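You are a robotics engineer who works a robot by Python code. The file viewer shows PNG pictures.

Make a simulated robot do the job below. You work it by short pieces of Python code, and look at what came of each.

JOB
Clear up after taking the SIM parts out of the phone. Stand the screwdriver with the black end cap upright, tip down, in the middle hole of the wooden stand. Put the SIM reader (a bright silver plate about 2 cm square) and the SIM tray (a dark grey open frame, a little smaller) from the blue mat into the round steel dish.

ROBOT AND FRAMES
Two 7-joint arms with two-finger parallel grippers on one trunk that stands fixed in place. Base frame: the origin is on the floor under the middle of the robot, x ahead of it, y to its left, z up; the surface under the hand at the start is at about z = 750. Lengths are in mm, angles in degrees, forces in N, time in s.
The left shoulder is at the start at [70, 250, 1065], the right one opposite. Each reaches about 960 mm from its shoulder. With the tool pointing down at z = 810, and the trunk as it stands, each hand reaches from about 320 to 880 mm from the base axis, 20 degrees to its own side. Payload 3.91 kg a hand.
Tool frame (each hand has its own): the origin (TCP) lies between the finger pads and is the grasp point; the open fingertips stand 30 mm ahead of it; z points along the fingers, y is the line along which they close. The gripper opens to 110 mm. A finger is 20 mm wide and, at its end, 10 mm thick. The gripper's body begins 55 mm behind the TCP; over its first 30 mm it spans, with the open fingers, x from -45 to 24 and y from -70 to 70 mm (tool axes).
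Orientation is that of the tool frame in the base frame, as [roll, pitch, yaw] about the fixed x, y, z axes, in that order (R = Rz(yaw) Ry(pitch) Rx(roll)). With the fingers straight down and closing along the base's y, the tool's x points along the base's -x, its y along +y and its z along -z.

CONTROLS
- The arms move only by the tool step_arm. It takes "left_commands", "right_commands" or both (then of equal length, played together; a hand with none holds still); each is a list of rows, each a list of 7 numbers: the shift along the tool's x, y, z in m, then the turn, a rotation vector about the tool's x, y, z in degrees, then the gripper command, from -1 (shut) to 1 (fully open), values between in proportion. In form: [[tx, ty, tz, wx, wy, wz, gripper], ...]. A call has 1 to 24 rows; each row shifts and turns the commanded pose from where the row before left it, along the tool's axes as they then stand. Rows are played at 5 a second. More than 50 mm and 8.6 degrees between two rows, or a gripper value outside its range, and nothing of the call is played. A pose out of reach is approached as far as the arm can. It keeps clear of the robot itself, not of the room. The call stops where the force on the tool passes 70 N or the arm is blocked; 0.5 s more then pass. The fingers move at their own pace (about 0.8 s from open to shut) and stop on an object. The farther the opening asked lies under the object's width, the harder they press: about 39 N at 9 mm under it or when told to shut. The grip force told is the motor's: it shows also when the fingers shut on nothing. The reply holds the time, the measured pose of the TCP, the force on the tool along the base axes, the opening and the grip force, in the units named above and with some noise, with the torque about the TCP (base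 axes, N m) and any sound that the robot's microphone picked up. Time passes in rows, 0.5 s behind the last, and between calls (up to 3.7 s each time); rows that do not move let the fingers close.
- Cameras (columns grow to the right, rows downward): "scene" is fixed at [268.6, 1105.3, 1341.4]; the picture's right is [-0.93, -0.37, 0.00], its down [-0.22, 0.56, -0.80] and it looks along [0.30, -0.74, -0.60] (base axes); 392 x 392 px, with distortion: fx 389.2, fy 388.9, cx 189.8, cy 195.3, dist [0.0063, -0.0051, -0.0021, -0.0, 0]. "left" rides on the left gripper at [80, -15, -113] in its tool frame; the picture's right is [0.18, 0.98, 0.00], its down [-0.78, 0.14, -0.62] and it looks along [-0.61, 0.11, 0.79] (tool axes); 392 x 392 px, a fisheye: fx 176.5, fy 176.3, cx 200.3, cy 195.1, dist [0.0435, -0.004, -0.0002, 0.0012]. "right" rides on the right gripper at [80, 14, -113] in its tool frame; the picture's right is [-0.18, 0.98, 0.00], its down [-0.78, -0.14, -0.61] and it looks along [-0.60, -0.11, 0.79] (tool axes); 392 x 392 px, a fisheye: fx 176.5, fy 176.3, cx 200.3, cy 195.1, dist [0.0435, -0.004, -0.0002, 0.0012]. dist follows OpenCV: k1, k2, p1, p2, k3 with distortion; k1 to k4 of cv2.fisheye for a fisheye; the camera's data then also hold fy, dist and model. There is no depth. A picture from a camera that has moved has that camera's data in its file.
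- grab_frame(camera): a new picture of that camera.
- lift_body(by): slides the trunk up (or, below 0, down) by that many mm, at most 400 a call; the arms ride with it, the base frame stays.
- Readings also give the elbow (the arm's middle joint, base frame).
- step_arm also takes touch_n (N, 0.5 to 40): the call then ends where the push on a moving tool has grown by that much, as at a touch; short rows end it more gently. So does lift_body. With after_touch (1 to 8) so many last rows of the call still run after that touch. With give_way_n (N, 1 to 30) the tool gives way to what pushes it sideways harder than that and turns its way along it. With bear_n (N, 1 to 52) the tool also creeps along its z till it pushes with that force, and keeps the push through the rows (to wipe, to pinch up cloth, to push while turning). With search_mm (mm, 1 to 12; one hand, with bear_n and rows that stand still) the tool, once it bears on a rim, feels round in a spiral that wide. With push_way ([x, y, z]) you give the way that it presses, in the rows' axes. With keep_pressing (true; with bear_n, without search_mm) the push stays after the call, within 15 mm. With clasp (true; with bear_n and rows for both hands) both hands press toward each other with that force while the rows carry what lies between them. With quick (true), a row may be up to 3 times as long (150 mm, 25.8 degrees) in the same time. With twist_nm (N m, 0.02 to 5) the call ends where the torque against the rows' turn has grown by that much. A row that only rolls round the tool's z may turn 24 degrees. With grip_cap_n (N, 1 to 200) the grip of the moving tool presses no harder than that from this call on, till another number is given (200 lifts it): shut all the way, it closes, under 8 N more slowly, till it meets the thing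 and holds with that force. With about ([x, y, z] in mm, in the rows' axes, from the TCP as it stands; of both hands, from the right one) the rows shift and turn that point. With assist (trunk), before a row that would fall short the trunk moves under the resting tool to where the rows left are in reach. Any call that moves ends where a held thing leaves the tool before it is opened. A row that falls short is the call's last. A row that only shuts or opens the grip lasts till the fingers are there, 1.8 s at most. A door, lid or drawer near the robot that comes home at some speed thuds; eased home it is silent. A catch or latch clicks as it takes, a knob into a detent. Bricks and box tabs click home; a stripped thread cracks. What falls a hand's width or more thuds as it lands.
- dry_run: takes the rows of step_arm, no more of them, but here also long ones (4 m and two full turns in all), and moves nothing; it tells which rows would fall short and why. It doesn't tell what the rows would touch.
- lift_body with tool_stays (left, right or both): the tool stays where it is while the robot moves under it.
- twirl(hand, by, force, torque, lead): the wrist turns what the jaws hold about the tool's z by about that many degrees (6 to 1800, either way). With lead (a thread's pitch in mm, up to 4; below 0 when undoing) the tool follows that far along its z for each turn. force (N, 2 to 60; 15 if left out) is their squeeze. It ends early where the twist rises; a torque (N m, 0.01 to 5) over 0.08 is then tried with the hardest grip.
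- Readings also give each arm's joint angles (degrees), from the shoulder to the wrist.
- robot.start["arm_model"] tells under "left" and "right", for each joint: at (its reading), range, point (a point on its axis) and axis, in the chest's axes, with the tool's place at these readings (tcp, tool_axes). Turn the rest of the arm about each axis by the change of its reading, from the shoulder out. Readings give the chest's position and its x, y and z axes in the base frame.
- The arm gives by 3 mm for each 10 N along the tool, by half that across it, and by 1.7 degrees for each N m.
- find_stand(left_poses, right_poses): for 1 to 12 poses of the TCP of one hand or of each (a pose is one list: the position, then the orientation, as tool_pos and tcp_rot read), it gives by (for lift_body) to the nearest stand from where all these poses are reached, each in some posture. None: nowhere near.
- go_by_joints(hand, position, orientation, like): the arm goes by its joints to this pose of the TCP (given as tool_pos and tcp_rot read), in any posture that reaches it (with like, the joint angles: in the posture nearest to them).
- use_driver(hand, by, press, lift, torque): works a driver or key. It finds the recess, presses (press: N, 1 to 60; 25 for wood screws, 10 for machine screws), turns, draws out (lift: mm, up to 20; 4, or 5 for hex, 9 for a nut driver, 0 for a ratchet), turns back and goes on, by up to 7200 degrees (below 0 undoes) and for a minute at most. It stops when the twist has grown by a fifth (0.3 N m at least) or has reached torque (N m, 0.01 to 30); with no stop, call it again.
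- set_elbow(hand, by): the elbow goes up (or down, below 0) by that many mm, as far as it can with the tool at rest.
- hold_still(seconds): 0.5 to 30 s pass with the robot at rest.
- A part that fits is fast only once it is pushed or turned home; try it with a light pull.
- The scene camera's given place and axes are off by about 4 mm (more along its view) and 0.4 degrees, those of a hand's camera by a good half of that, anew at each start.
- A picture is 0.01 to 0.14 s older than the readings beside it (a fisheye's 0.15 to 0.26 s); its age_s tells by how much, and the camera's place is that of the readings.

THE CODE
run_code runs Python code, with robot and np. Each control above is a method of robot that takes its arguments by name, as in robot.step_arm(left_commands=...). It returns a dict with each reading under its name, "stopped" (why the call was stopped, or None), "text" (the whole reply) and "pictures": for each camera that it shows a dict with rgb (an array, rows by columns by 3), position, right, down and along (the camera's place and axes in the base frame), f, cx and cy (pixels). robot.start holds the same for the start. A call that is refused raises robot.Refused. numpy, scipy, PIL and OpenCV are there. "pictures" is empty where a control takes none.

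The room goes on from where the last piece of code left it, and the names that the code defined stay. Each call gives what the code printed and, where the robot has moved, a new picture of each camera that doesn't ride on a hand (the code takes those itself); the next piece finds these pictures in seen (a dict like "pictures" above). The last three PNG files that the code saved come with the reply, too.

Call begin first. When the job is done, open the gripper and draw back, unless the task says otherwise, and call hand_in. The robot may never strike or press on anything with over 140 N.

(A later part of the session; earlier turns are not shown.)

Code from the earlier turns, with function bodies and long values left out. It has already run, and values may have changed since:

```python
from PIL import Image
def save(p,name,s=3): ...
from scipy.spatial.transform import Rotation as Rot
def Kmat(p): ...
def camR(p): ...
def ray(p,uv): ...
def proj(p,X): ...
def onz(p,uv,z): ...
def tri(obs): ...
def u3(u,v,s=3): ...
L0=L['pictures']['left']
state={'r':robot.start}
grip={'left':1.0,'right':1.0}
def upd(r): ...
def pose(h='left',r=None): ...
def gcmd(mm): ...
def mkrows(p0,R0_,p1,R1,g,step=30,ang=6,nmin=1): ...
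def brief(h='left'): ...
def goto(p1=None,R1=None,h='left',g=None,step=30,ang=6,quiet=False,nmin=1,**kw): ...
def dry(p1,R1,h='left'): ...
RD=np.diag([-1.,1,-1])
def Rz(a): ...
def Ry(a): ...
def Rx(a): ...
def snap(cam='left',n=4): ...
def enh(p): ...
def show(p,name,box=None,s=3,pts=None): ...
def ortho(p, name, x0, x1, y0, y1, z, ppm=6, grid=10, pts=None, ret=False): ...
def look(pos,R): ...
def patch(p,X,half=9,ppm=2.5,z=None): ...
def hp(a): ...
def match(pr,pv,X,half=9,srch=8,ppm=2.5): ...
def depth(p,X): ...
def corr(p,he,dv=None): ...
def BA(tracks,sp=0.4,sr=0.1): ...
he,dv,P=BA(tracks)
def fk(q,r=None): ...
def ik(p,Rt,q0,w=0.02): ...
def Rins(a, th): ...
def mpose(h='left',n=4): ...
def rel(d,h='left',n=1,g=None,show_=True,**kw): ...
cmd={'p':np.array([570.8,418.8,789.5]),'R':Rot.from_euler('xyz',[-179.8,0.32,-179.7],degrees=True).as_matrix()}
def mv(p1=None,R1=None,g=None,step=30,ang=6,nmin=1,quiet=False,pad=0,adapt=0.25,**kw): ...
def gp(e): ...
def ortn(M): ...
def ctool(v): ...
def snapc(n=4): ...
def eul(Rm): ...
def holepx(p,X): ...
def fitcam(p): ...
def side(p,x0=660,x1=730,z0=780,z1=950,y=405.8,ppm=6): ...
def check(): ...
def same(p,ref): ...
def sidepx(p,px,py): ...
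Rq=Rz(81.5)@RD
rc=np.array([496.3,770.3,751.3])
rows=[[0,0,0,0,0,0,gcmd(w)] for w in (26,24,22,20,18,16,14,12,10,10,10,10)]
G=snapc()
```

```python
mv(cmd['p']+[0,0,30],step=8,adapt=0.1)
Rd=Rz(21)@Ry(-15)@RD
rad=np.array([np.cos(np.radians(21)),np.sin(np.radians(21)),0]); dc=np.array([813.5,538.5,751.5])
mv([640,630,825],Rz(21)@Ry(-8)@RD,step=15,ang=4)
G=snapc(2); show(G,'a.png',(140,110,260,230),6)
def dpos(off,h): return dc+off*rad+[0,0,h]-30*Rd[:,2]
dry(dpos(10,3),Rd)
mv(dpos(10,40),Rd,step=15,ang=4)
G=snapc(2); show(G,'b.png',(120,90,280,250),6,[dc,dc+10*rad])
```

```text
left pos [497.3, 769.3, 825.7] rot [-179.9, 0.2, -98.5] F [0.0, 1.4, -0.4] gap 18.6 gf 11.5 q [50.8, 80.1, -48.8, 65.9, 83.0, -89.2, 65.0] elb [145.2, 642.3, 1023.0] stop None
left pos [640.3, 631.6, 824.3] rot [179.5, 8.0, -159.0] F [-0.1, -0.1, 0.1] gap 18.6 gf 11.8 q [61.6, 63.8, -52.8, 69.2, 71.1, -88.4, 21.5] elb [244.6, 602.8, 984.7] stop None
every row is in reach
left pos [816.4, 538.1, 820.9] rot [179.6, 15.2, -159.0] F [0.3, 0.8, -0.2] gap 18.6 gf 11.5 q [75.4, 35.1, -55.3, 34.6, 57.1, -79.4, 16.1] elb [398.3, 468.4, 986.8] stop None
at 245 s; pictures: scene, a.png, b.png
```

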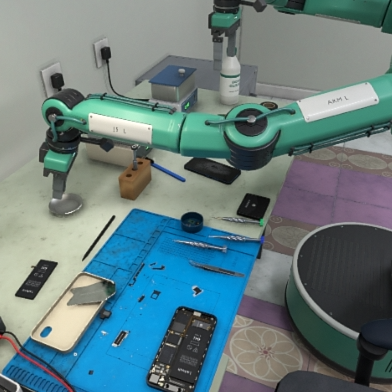

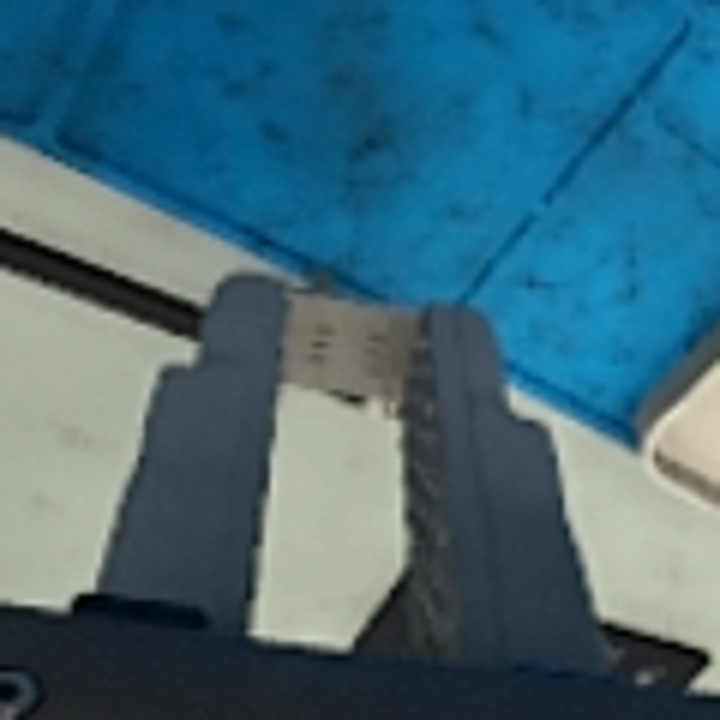

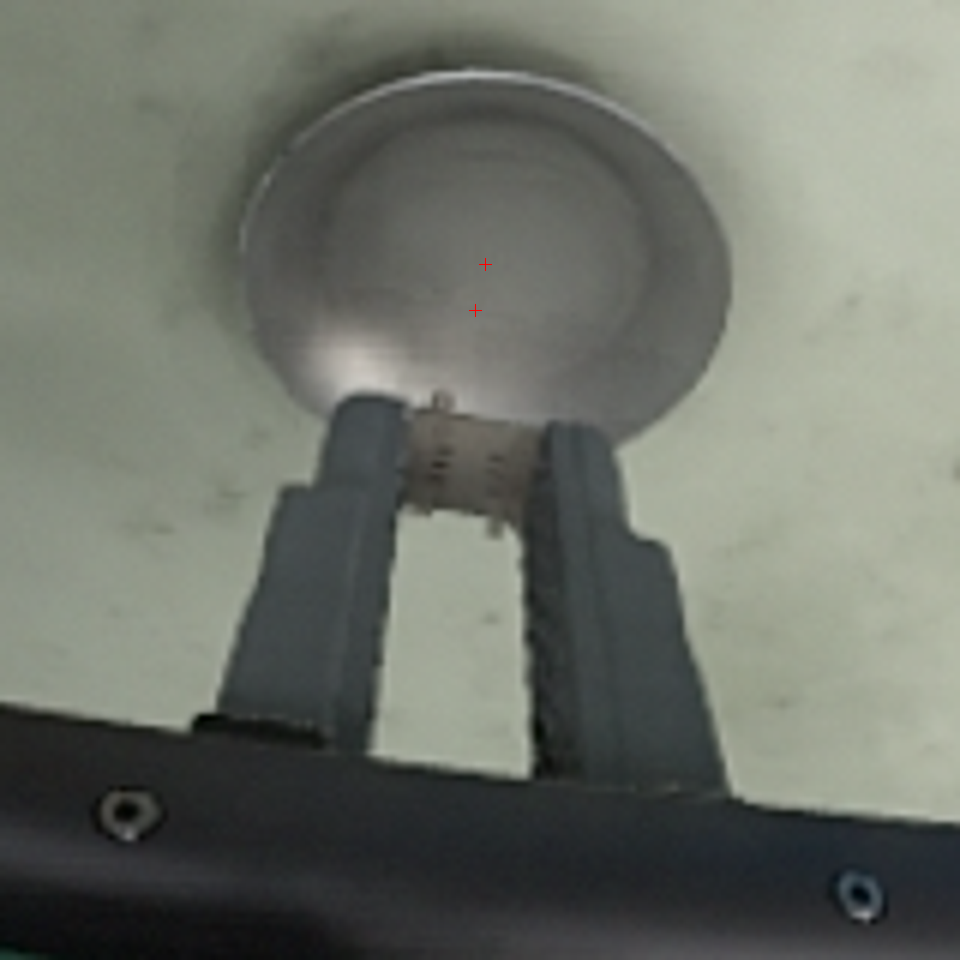

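```python
mv(dpos(9,13),Rd,step=4,adapt=0.2)
mv(dpos(9,0),Rd,step=0.6,touch_n=2,adapt=0)
print('h',cmd['p'][2]-dpos(9,0)[2])
upd(robot.hold_still(seconds=1)); brief()
G=snapc(2); show(G,'a.png',(120,90,280,250),6,[dc,dc+10*rad])
```

```text
left pos [813.1, 538.4, 793.4] rot [-180.0, 15.3, -158.7] F [0.3, -0.1, 0.0] gap 18.6 gf 11.2 q [72.9, 35.2, -54.6, 34.8, 57.2, -77.3, 16.2] elb [394.6, 468.8, 977.7] stop None
left pos [816.1, 538.8, 784.5] rot [-180.0, 15.3, -158.7] F [-0.9, 0.2, 0.6] gap 18.6 gf 11.2 q [72.8, 34.5, -55.9, 32.9, 58.3, -75.5, 15.6] elb [399.3, 462.8, 975.7] stop stopped in row 17 (left hand): the force on the tool changed by as much as was asked; the commanded pose now lies on the row's line, as far along as the tool got
h 3.986244848718684
left pos [815.3, 537.2, 786.6] rot [-180.0, 15.3, -158.7] F [0.6, -0.3, 0.0] gap 18.6 gf 11.3 q [72.8, 34.5, -55.9, 32.9, 58.3, -75.5, 15.6] elb [399.3, 462.8, 975.7] stop None
at 253 s; pictures: scene, a.png
```

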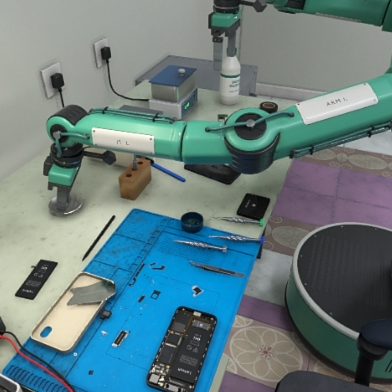

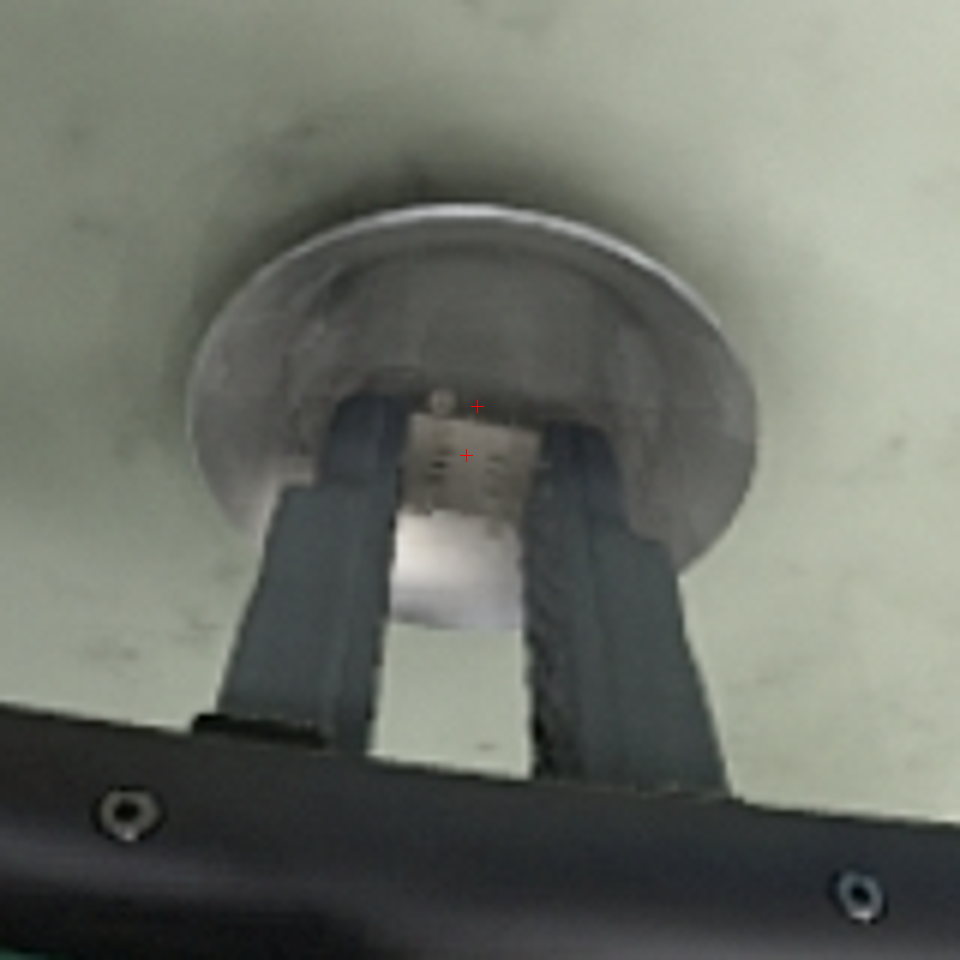

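```python
mv(cmd['p']+[0,0,0.5],adapt=0,quiet=True)
rows=[[0,0,0,0,0,0,gcmd(w)] for w in (16,19,21,23,25,26,26,26)]
upd(robot.step_arm(left_commands=rows)); grip['left']=gcmd(26); brief()
G=snapc(2); show(G,'a.png',(120,90,280,250),6,[dc,dc+10*rad])
mv(cmd['p']+[0,0,10],step=2,adapt=0.2); mv(dpos(5,45),step=8,adapt=0.2)
G=snapc(2); show(G,'b.png',(120,90,280,250),6); ortho(G,'c.png',760,870,485,595,753,7)
```

```text
left pos [815.8, 537.5, 786.6] rot [179.8, 14.9, -158.9] F [0.8, -0.4, -0.6] gap 27.4 gf 0.1 q [73.1, 34.0, -56.0, 31.8, 58.1, -75.7, 15.2] elb [400.1, 461.5, 982.9] stop None
left pos [814.7, 539.6, 794.0] rot [179.9, 15.0, -158.8] F [0.0, 0.3, 0.8] gap 27.3 gf 0.0 q [73.5, 34.6, -55.8, 32.9, 58.0, -76.6, 15.5] elb [400.5, 463.0, 984.5] stop None
left pos [811.4, 536.9, 825.6] rot [180.0, 15.1, -158.9] F [0.3, 0.2, -0.3] gap 27.5 gf 0.1 q [74.4, 36.6, -55.1, 37.9, 57.7, -80.2, 17.5] elb [392.8, 473.7, 991.8] stop None
at 260 s; pictures: scene, a.png, b.png, c.png
```

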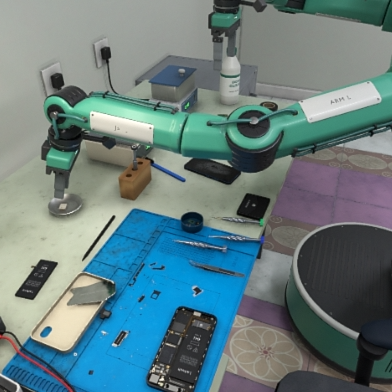

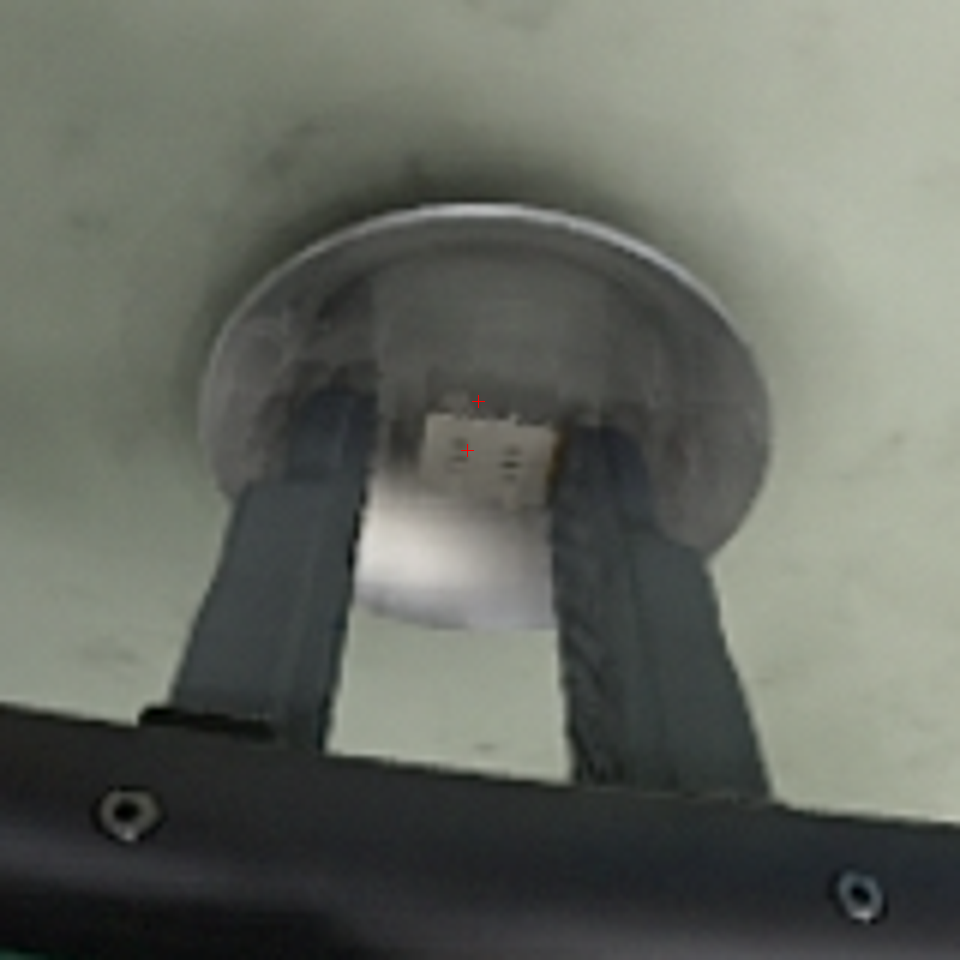

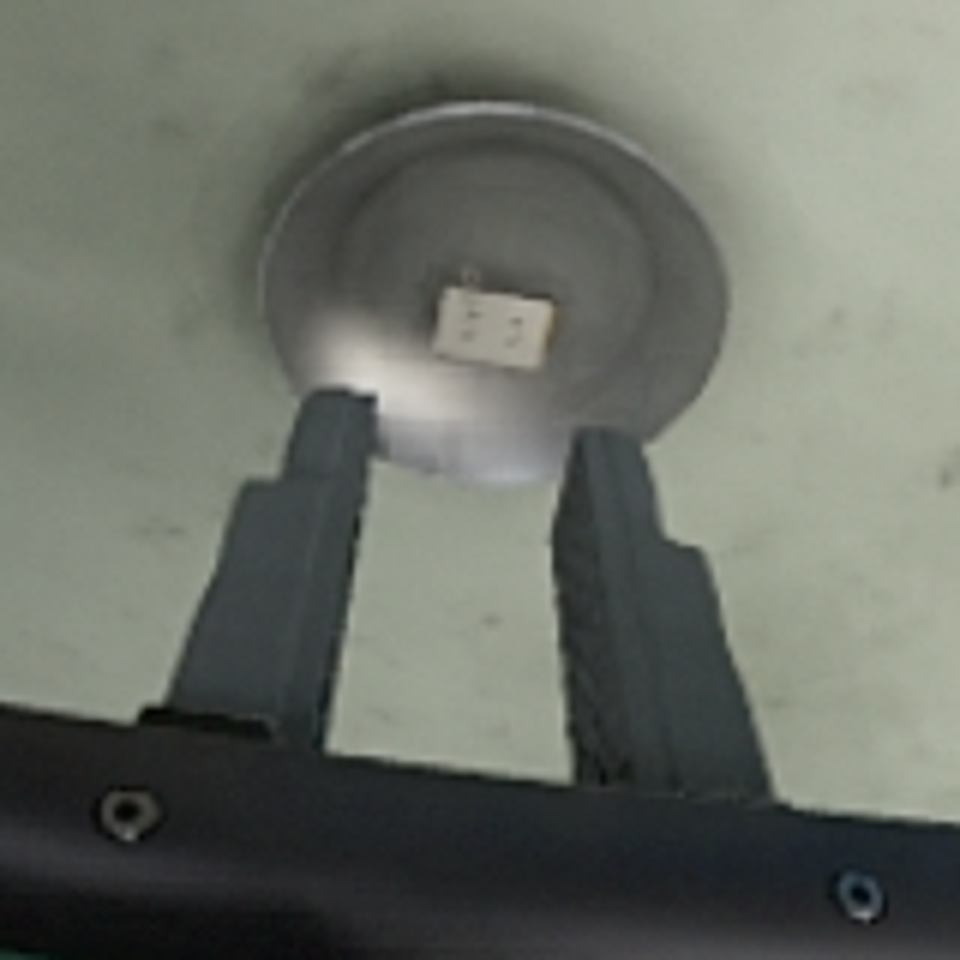

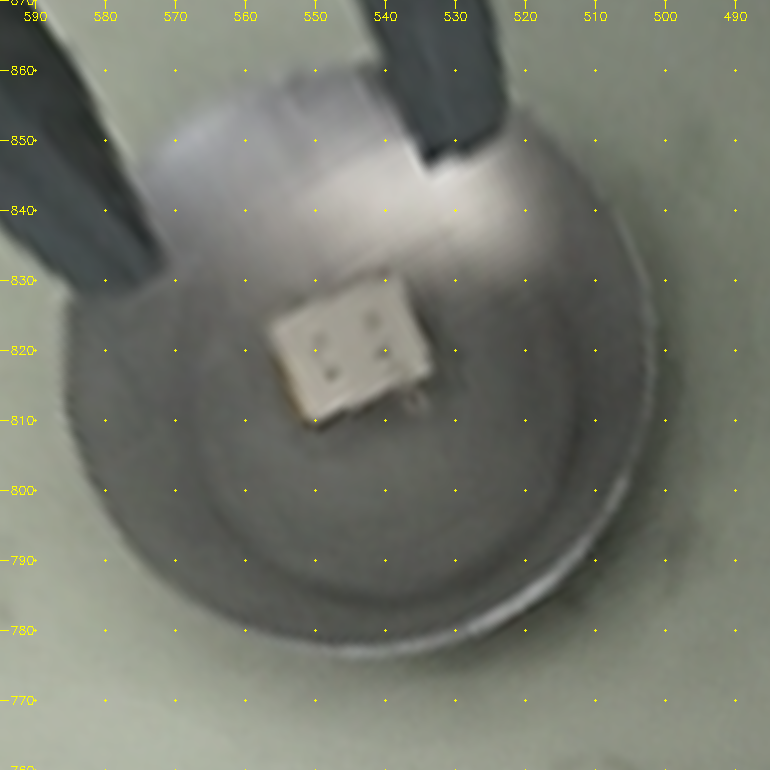

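```python
Rt=Rz(-1.8)@RD; tc=np.array([502.2,698.7,752.5])
mv([640,630,840],Rz(10)@Ry(-6)@RD,step=20,ang=4,g=gcmd(25))
mv(tc+[0,0,75],Rt,step=20,ang=4); mv(tc+[0,0,42],Rt,step=8)
G=snapc(); show(G,'a.png',(140,110,260,230),8)
ortho(G,'b.png',475,535,670,735,752,12)
print(cmd['p'],G['ct'][0],G['tool'][0],eul(G['ct'][1]),eul(G['tool'][1]))
```

```text
left pos [639.9, 630.5, 839.6] rot [179.9, 6.3, -170.3] F [-0.1, -0.1, 0.5] gap 24.5 gf 0.0 q [61.4, 63.0, -49.8, 67.6, 71.8, -91.6, 8.5] elb [247.1, 600.6, 987.5] stop None
left pos [499.6, 698.7, 828.1] rot [179.8, 0.1, 178.2] F [-0.1, 0.4, 0.1] gap 24.5 gf 0.1 q [47.7, 82.3, -48.5, 79.3, 84.8, -88.2, -6.7] elb [129.2, 643.3, 1033.6] stop None
left pos [502.6, 700.1, 795.5] rot [179.8, 0.0, 178.3] F [-0.4, -0.1, -0.5] gap 24.5 gf 0.0 q [45.1, 81.1, -49.5, 77.8, 84.5, -84.5, -7.1] elb [130.6, 638.8, 1022.5] stop None
[502.3  699.05 794.75] [502.6  699.74 794.04] [502.9 700.1 795.4] [-179.96    0.04  178.16] [179.8   0.  178.3]
at 267 s; pictures: scene, a.png, b.png
```

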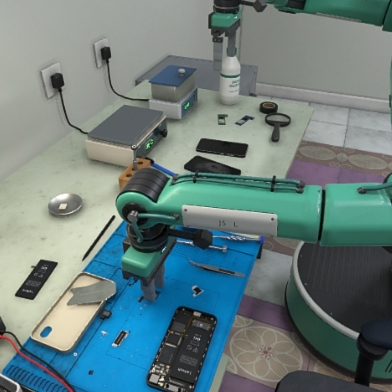

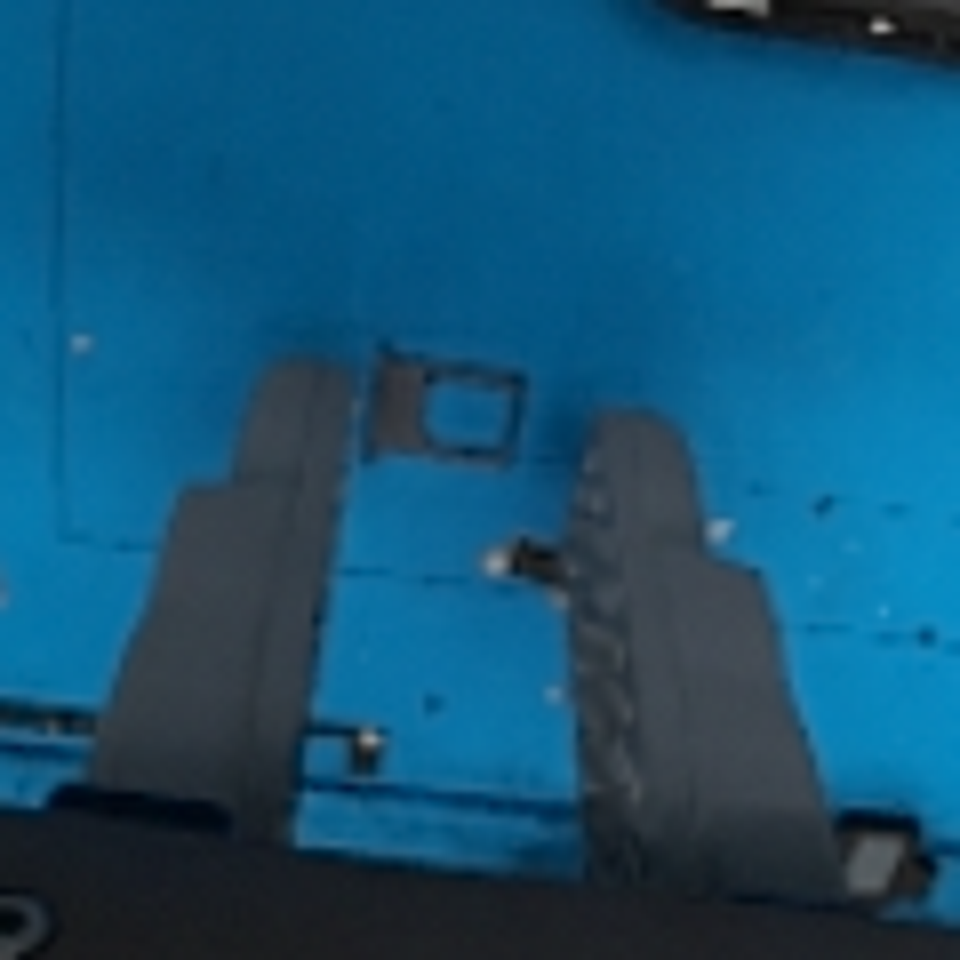

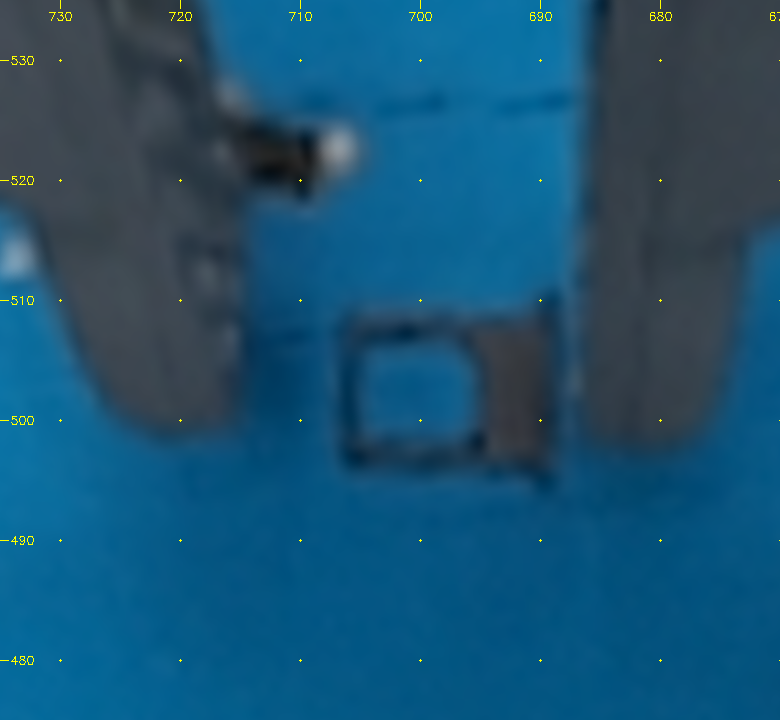

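```python
mv(np.array([cmd['p'][0],cmd['p'][1]-1.7,787]),Rt,step=2,adapt=0)
mv(np.array([*cmd['p'][:2],778]),Rt,step=0.45,touch_n=2.2,adapt=0)
upd(robot.hold_still(seconds=2)); brief()
G=snapc(); show(G,'a.png',(140,110,260,230),8)
print(cmd['p'],G['ct'][0],G['tool'][0],eul(G['ct'][1]),eul(G['tool'][1]))
```

```text
left pos [501.8, 696.8, 787.1] rot [179.8, 0.0, 178.3] F [-0.3, 0.1, 0.1] gap 24.5 gf 0.0 q [44.4, 80.9, -49.8, 78.0, 84.5, -83.5, -6.8] elb [132.7, 642.6, 1022.8] stop None
left pos [503.5, 697.4, 784.0] rot [179.8, 0.0, 178.3] F [0.2, 1.1, 0.5] gap 24.5 gf 0.0 q [45.4, 80.7, -51.7, 77.6, 84.7, -82.6, -7.0] elb [135.9, 644.8, 1025.5] stop stopped in row 10 (left hand): the force on the tool changed by as much as was asked; the commanded pose now lies on the row's line, as far along as the tool got
left pos [504.0, 696.7, 781.3] rot [179.8, 0.0, 178.3] F [-0.1, -0.3, 0.6] gap 24.5 gf 0.4 q [45.4, 80.7, -51.7, 77.5, 84.7, -82.6, -6.9] elb [135.9, 644.8, 1025.5] stop None
[502.3  697.35 784.  ] [502.53 698.19 783.12] [504.  696.7 781.3] [179.98   0.01 178.25] [179.8   0.  178.3]
at 274 s; pictures: scene, a.png
```

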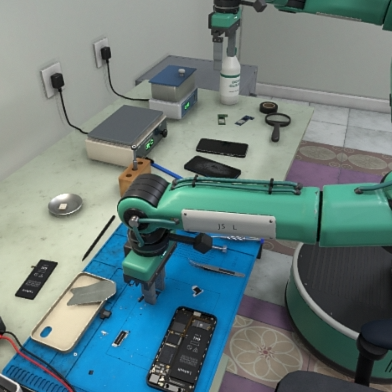

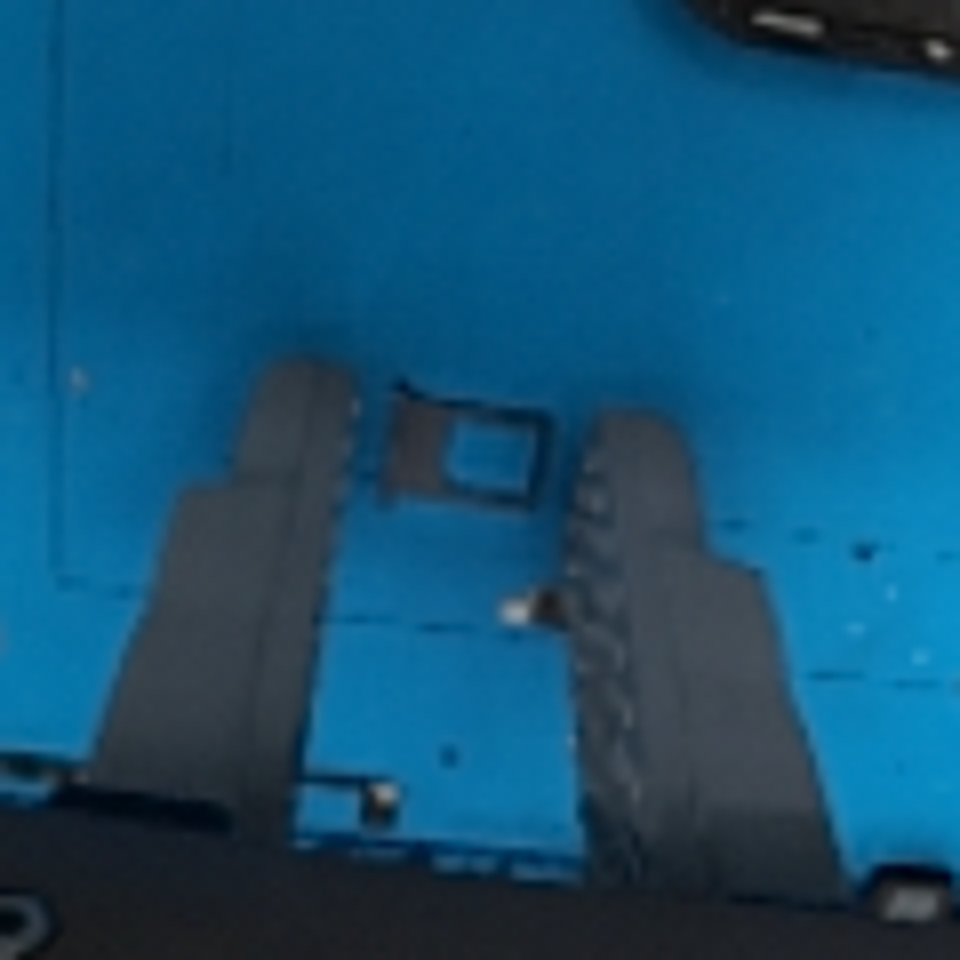

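```python
cmd['p'][2]=782.9
mv(cmd['p']+[0,0,-0.4],adapt=0,pad=5)
rows=[[0,0,0,0,0,0,gcmd(w)] for w in (21,19,17,15,13,11,9,8,8,8,8,8)]
upd(robot.step_arm(left_commands=rows,grip_cap_n=8)); grip['left']=gcmd(8); brief()
G=snapc(); show(G,'a.png',(140,110,260,230),8)
mv(cmd['p']+[0,0,10],step=1.2,adapt=0)
G=snapc(); show(G,'b.png',(140,110,260,230),8); brief()
```

```text
left pos [504.0, 696.8, 781.3] rot [179.8, 0.0, 178.3] F [0.9, -0.4, 0.4] gap 24.5 gf 0.4 q [45.4, 80.7, -51.7, 77.5, 84.7, -82.6, -6.9] elb [135.9, 644.8, 1025.5] stop None
left pos [503.8, 696.6, 781.3] rot [-179.9, 0.0, 178.2] F [1.0, 0.4, 0.5] gap 17.5 gf 5.3 q [45.4, 80.6, -51.6, 77.4, 84.8, -82.8, -7.0] elb [136.2, 643.8, 1023.6] stop None
left pos [502.3, 697.6, 790.7] rot [-179.9, -0.1, 178.2] F [0.8, -0.7, -0.3] gap 17.5 gf 5.2 q [45.9, 81.0, -51.2, 77.8, 84.9, -83.8, -7.0] elb [134.9, 641.1, 1027.9] stop None
left pos [502.3, 697.6, 790.7] rot [-179.9, -0.1, 178.2] F [-0.8, 1.1, -0.5] gap 17.5 gf 5.2 q [45.9, 81.0, -51.2, 77.8, 84.9, -83.8, -7.0] elb [134.9, 641.1, 1027.9] stop None
at 280 s; pictures: scene, a.png, b.png
```

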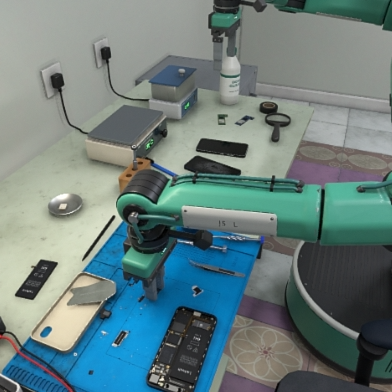

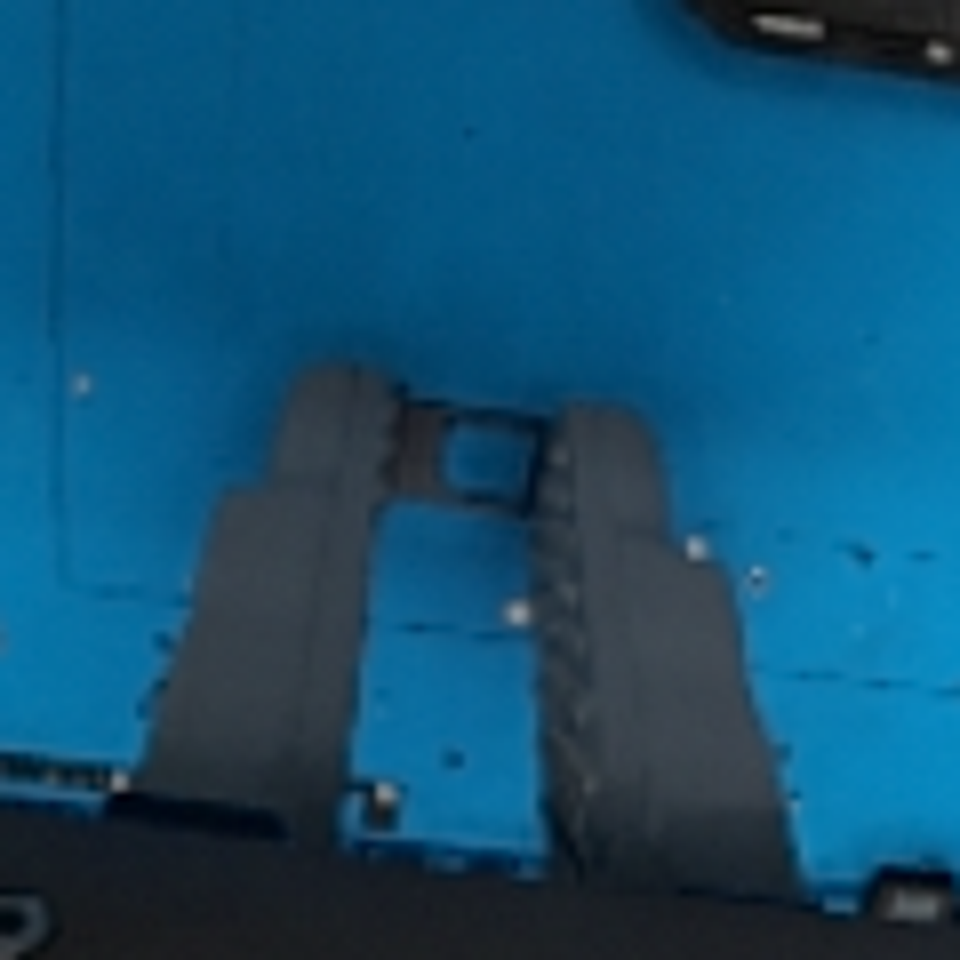

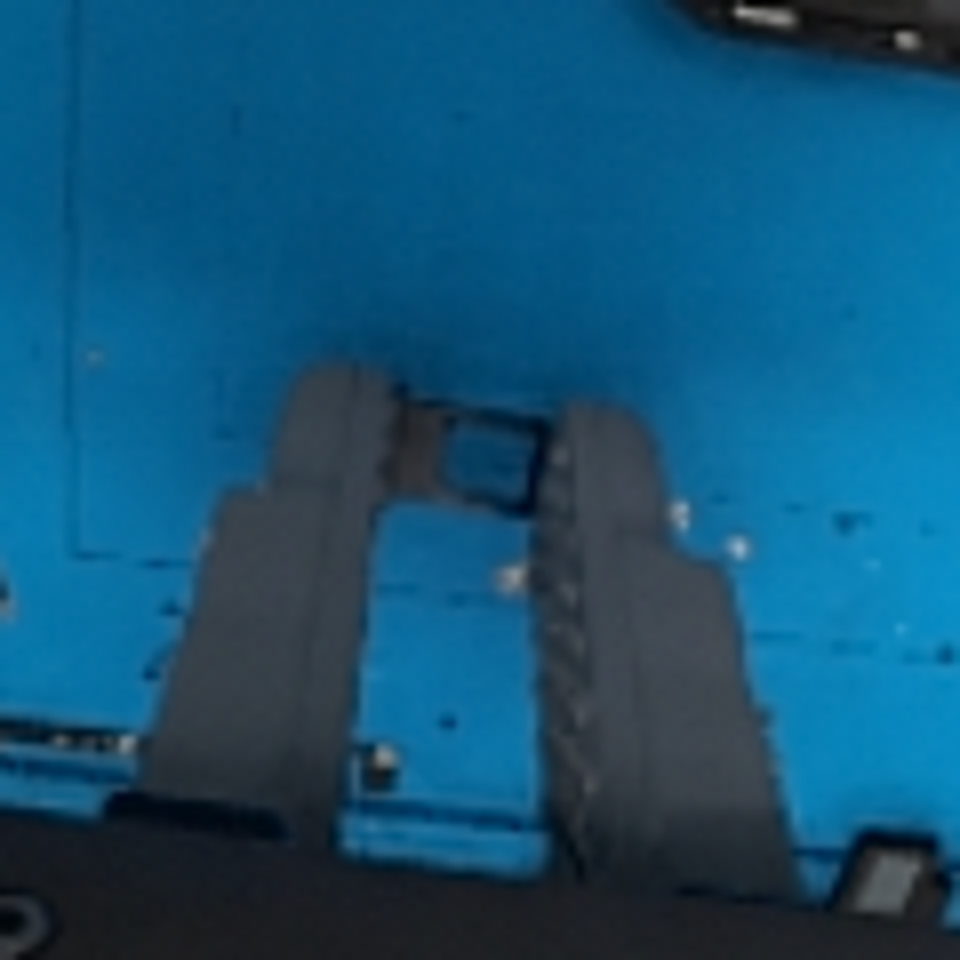

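```python
mv(cmd['p']+[0,0,28],step=6,adapt=0.1)
mv([640,630,820],Rz(15)@Ry(-8)@RD,step=14,ang=3)
G=snapc(2); show(G,'a.png',(140,110,260,230),6)
dc=np.array([812.5,540.3,751.5])
mv(dpos(-10,36),Rd,step=14,ang=3)
mv(dpos(-10,16),Rd,step=5)
G=snapc(2); show(G,'b.png',(120,90,280,250),6,[dc,dc-10*rad])
```

```text
left pos [502.7, 698.0, 821.1] rot [-179.9, 0.0, 178.2] F [0.7, 0.0, 0.3] gap 17.5 gf 4.9 q [47.5, 81.6, -48.2, 78.6, 84.5, -88.4, -6.9] elb [131.5, 643.1, 1027.0] stop None
left pos [640.3, 629.8, 820.6] rot [179.6, 8.0, -165.0] F [-0.1, 0.1, 0.3] gap 17.5 gf 4.7 q [58.7, 63.3, -48.9, 69.2, 70.3, -88.7, 14.9] elb [243.6, 602.0, 976.0] stop None
left pos [797.6, 533.4, 815.5] rot [179.9, 14.8, -159.2] F [0.0, 0.2, -0.3] gap 17.5 gf 5.0 q [71.0, 38.6, -51.8, 43.8, 55.8, -82.2, 19.3] elb [379.4, 487.9, 973.8] stop None
left pos [794.5, 533.4, 795.9] rot [179.9, 14.8, -159.2] F [-0.1, -0.1, -0.4] gap 17.5 gf 5.4 q [70.3, 39.1, -54.0, 43.8, 57.6, -80.1, 19.8] elb [374.9, 492.3, 967.3] stop None
at 290 s; pictures: scene, a.png, b.png
```

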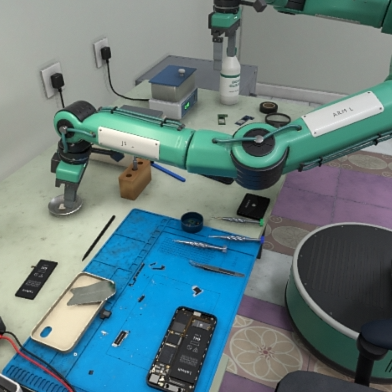

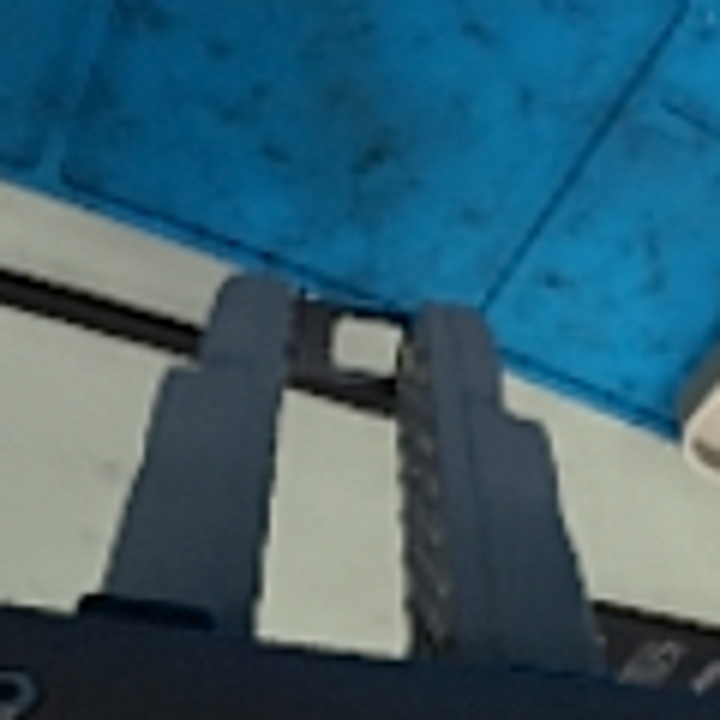

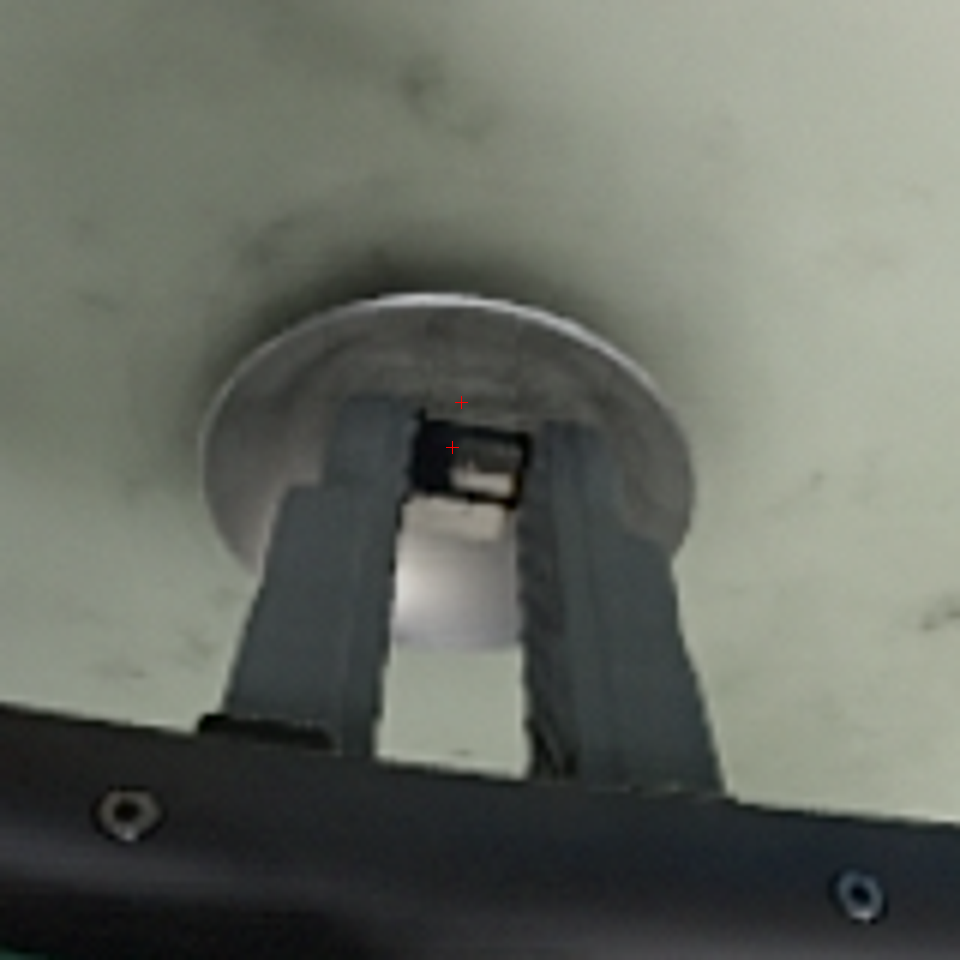

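```python
side_=Rd[:,1]
mv(dpos(-10,6.5)-1.5*side_,Rd,step=0.7,touch_n=1.8,adapt=0)
if state['r']['stopped']: mv(cmd['p']+[0,0,1],adapt=0)
G=snapc(2); show(G,'a.png',(120,90,280,250),6)
rows=[[0,0,0,0,0,0,gcmd(w)] for w in (15,18,20,22,23,23,23,23)]
upd(robot.step_arm(left_commands=rows)); grip['left']=gcmd(23); brief()
G=snapc(2); show(G,'b.png',(120,90,280,250),6)
mv(cmd['p']+[0,0,10],step=2,adapt=0.2); mv(dpos(5,50),step=8,adapt=0.2)
G=snapc(2); show(G,'c.png',(120,90,280,250),6)
```

```text
left pos [798.0, 532.9, 786.6] rot [179.9, 14.8, -159.2] F [0.2, -0.5, 0.0] gap 17.5 gf 4.9 q [70.0, 38.2, -54.0, 42.1, 57.3, -78.9, 19.2] elb [377.5, 484.5, 963.8] stop None
left pos [798.1, 532.2, 786.4] rot [180.0, 14.9, -159.2] F [-0.3, 0.2, -0.4] gap 22.7 gf 0.0 q [69.8, 38.4, -53.9, 42.7, 57.3, -79.0, 19.4] elb [378.7, 485.3, 962.7] stop None
left pos [798.2, 532.7, 797.4] rot [-180.0, 15.1, -159.3] F [0.2, 0.2, 0.6] gap 22.7 gf 0.0 q [70.5, 38.6, -53.7, 43.2, 57.3, -80.0, 19.5] elb [378.5, 487.5, 965.5] stop None
left pos [809.7, 538.7, 831.4] rot [-180.0, 15.0, -159.3] F [-0.1, -0.8, 0.4] gap 22.7 gf 0.1 q [74.8, 36.6, -53.5, 38.1, 56.5, -81.7, 16.7] elb [391.5, 474.9, 986.6] stop None
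at 299 s; pictures: scene, a.png, b.png, c.png
```

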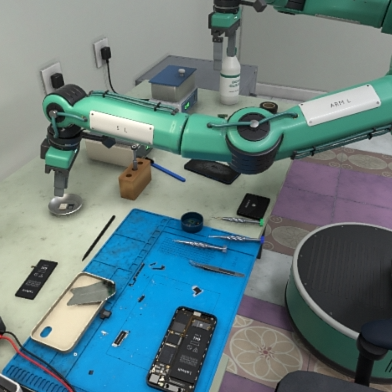

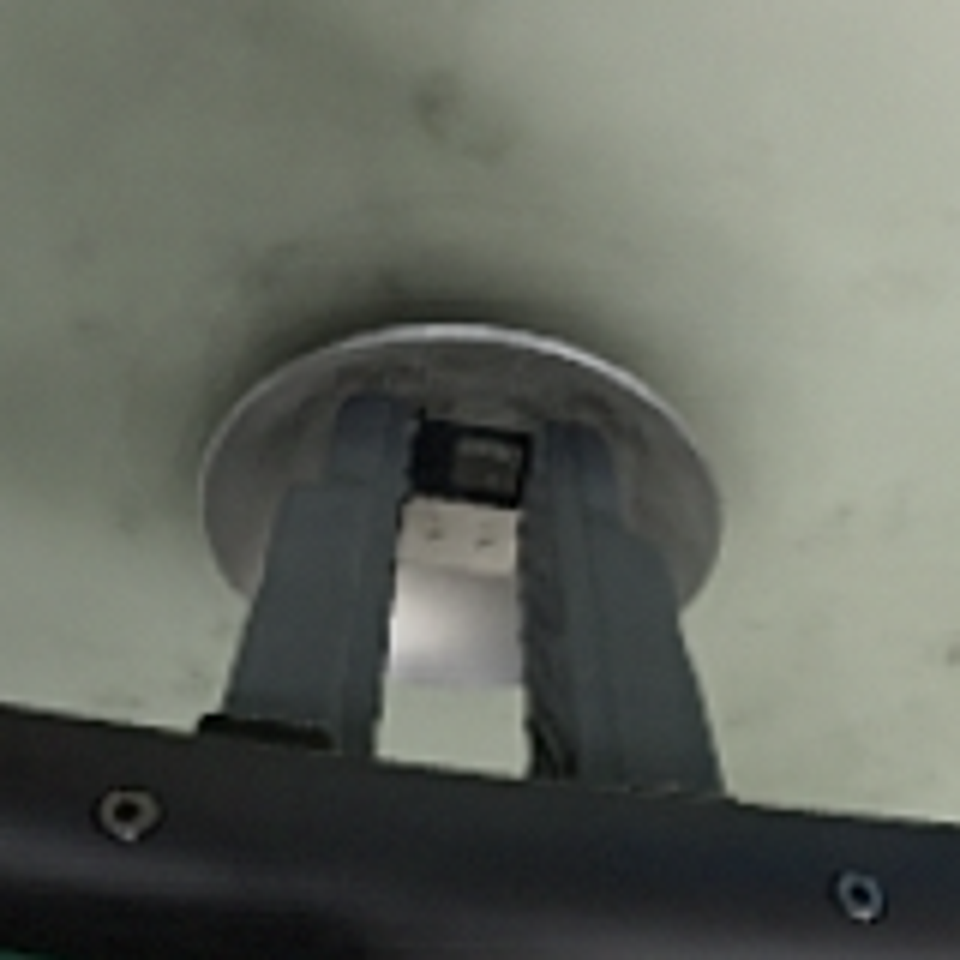

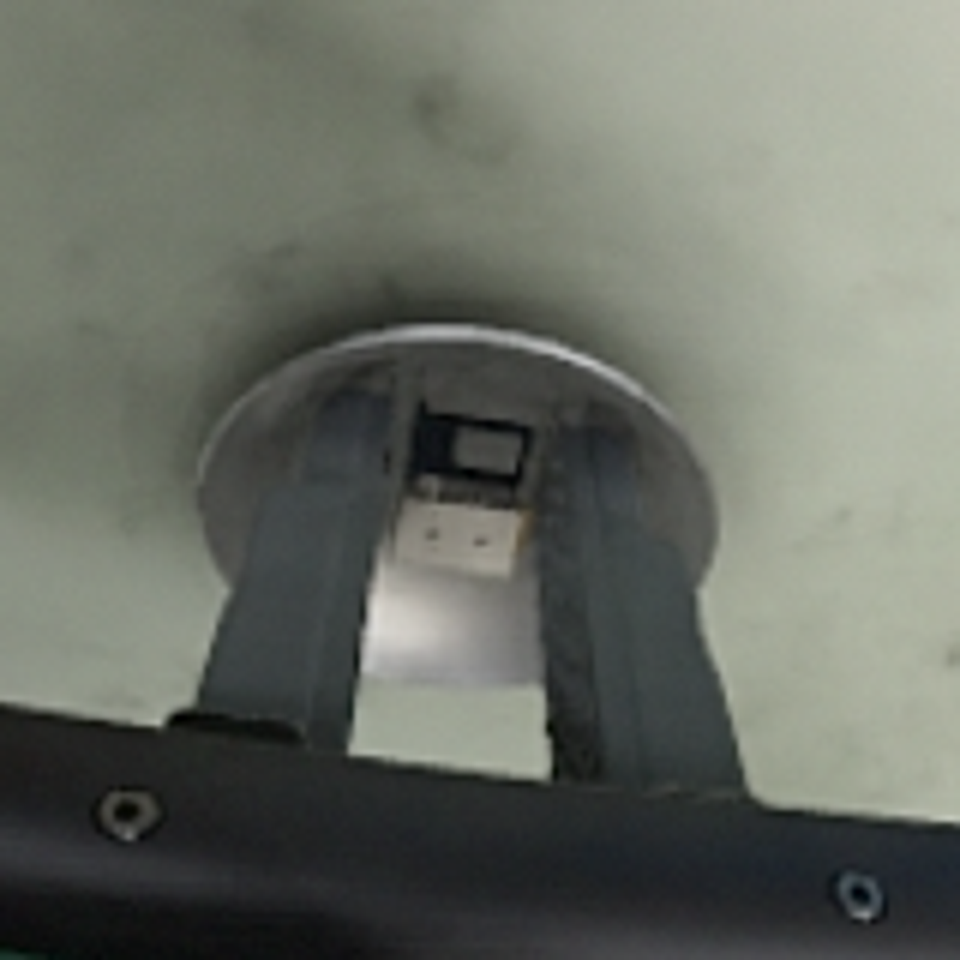

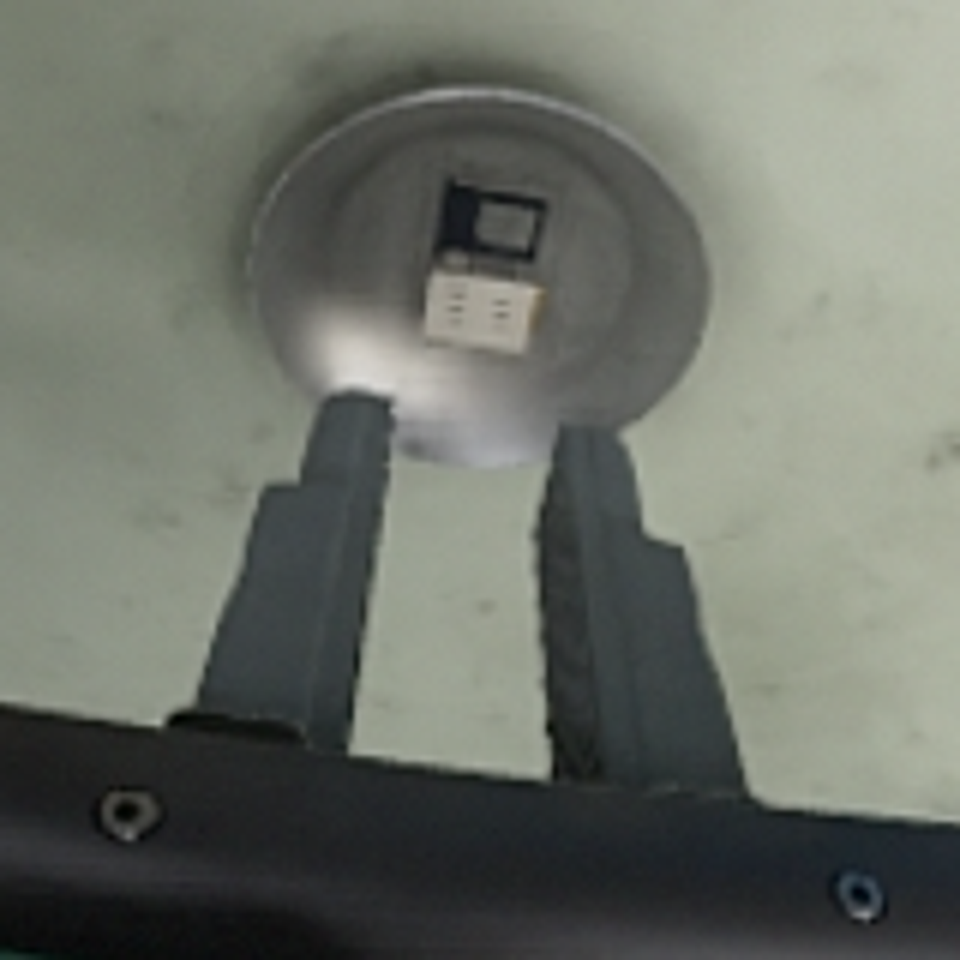

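```python
mv([770,560,920],Rz(10)@Ry(-10)@RD,step=15,g=1)
G=snapc(); show(G,'a.png')
mv([600,550,980],RD,step=20); mv([477,533,1007],RD,step=20)
upd(robot.hold_still(seconds=5))
F=snap('left'); F0=dict(L0); F0['cam']='left'
a=ortho(corr(F,he),'',330,720,300,900,753,1.3,ret=True); b=ortho(corr(F0,he),'',330,720,300,900,753,1.3,ret=True)
Image.fromarray(np.vstack([b,a])).save('b.png')
S=snap('scene',6); show(S,'c.png')
```

```text
left pos [770.1, 558.4, 918.4] rot [-179.7, 10.0, -169.9] F [0.7, 0.3, -0.8] gap 110.2 gf 0.0 q [79.2, 42.1, -51.7, 44.2, 60.6, -94.5, 5.5] elb [375.5, 504.4, 1027.6] stop None
left pos [599.4, 550.9, 980.7] rot [-179.9, 0.0, 180.0] F [-0.1, -0.5, -0.7] gap 110.2 gf 0.1 q [76.8, 64.9, -55.8, 80.9, 80.4, -110.7, 12.5] elb [255.0, 602.9, 1045.8] stop None
left pos [477.2, 533.2, 1007.3] rot [180.0, 0.1, -179.9] F [-0.1, 0.4, -0.4] gap 110.2 gf 0.1 q [78.6, 80.9, -56.3, 103.2, 93.3, -112.1, 22.5] elb [149.6, 641.3, 1061.0] stop None
at 311 s; pictures: scene, a.png, b.png, c.png
```

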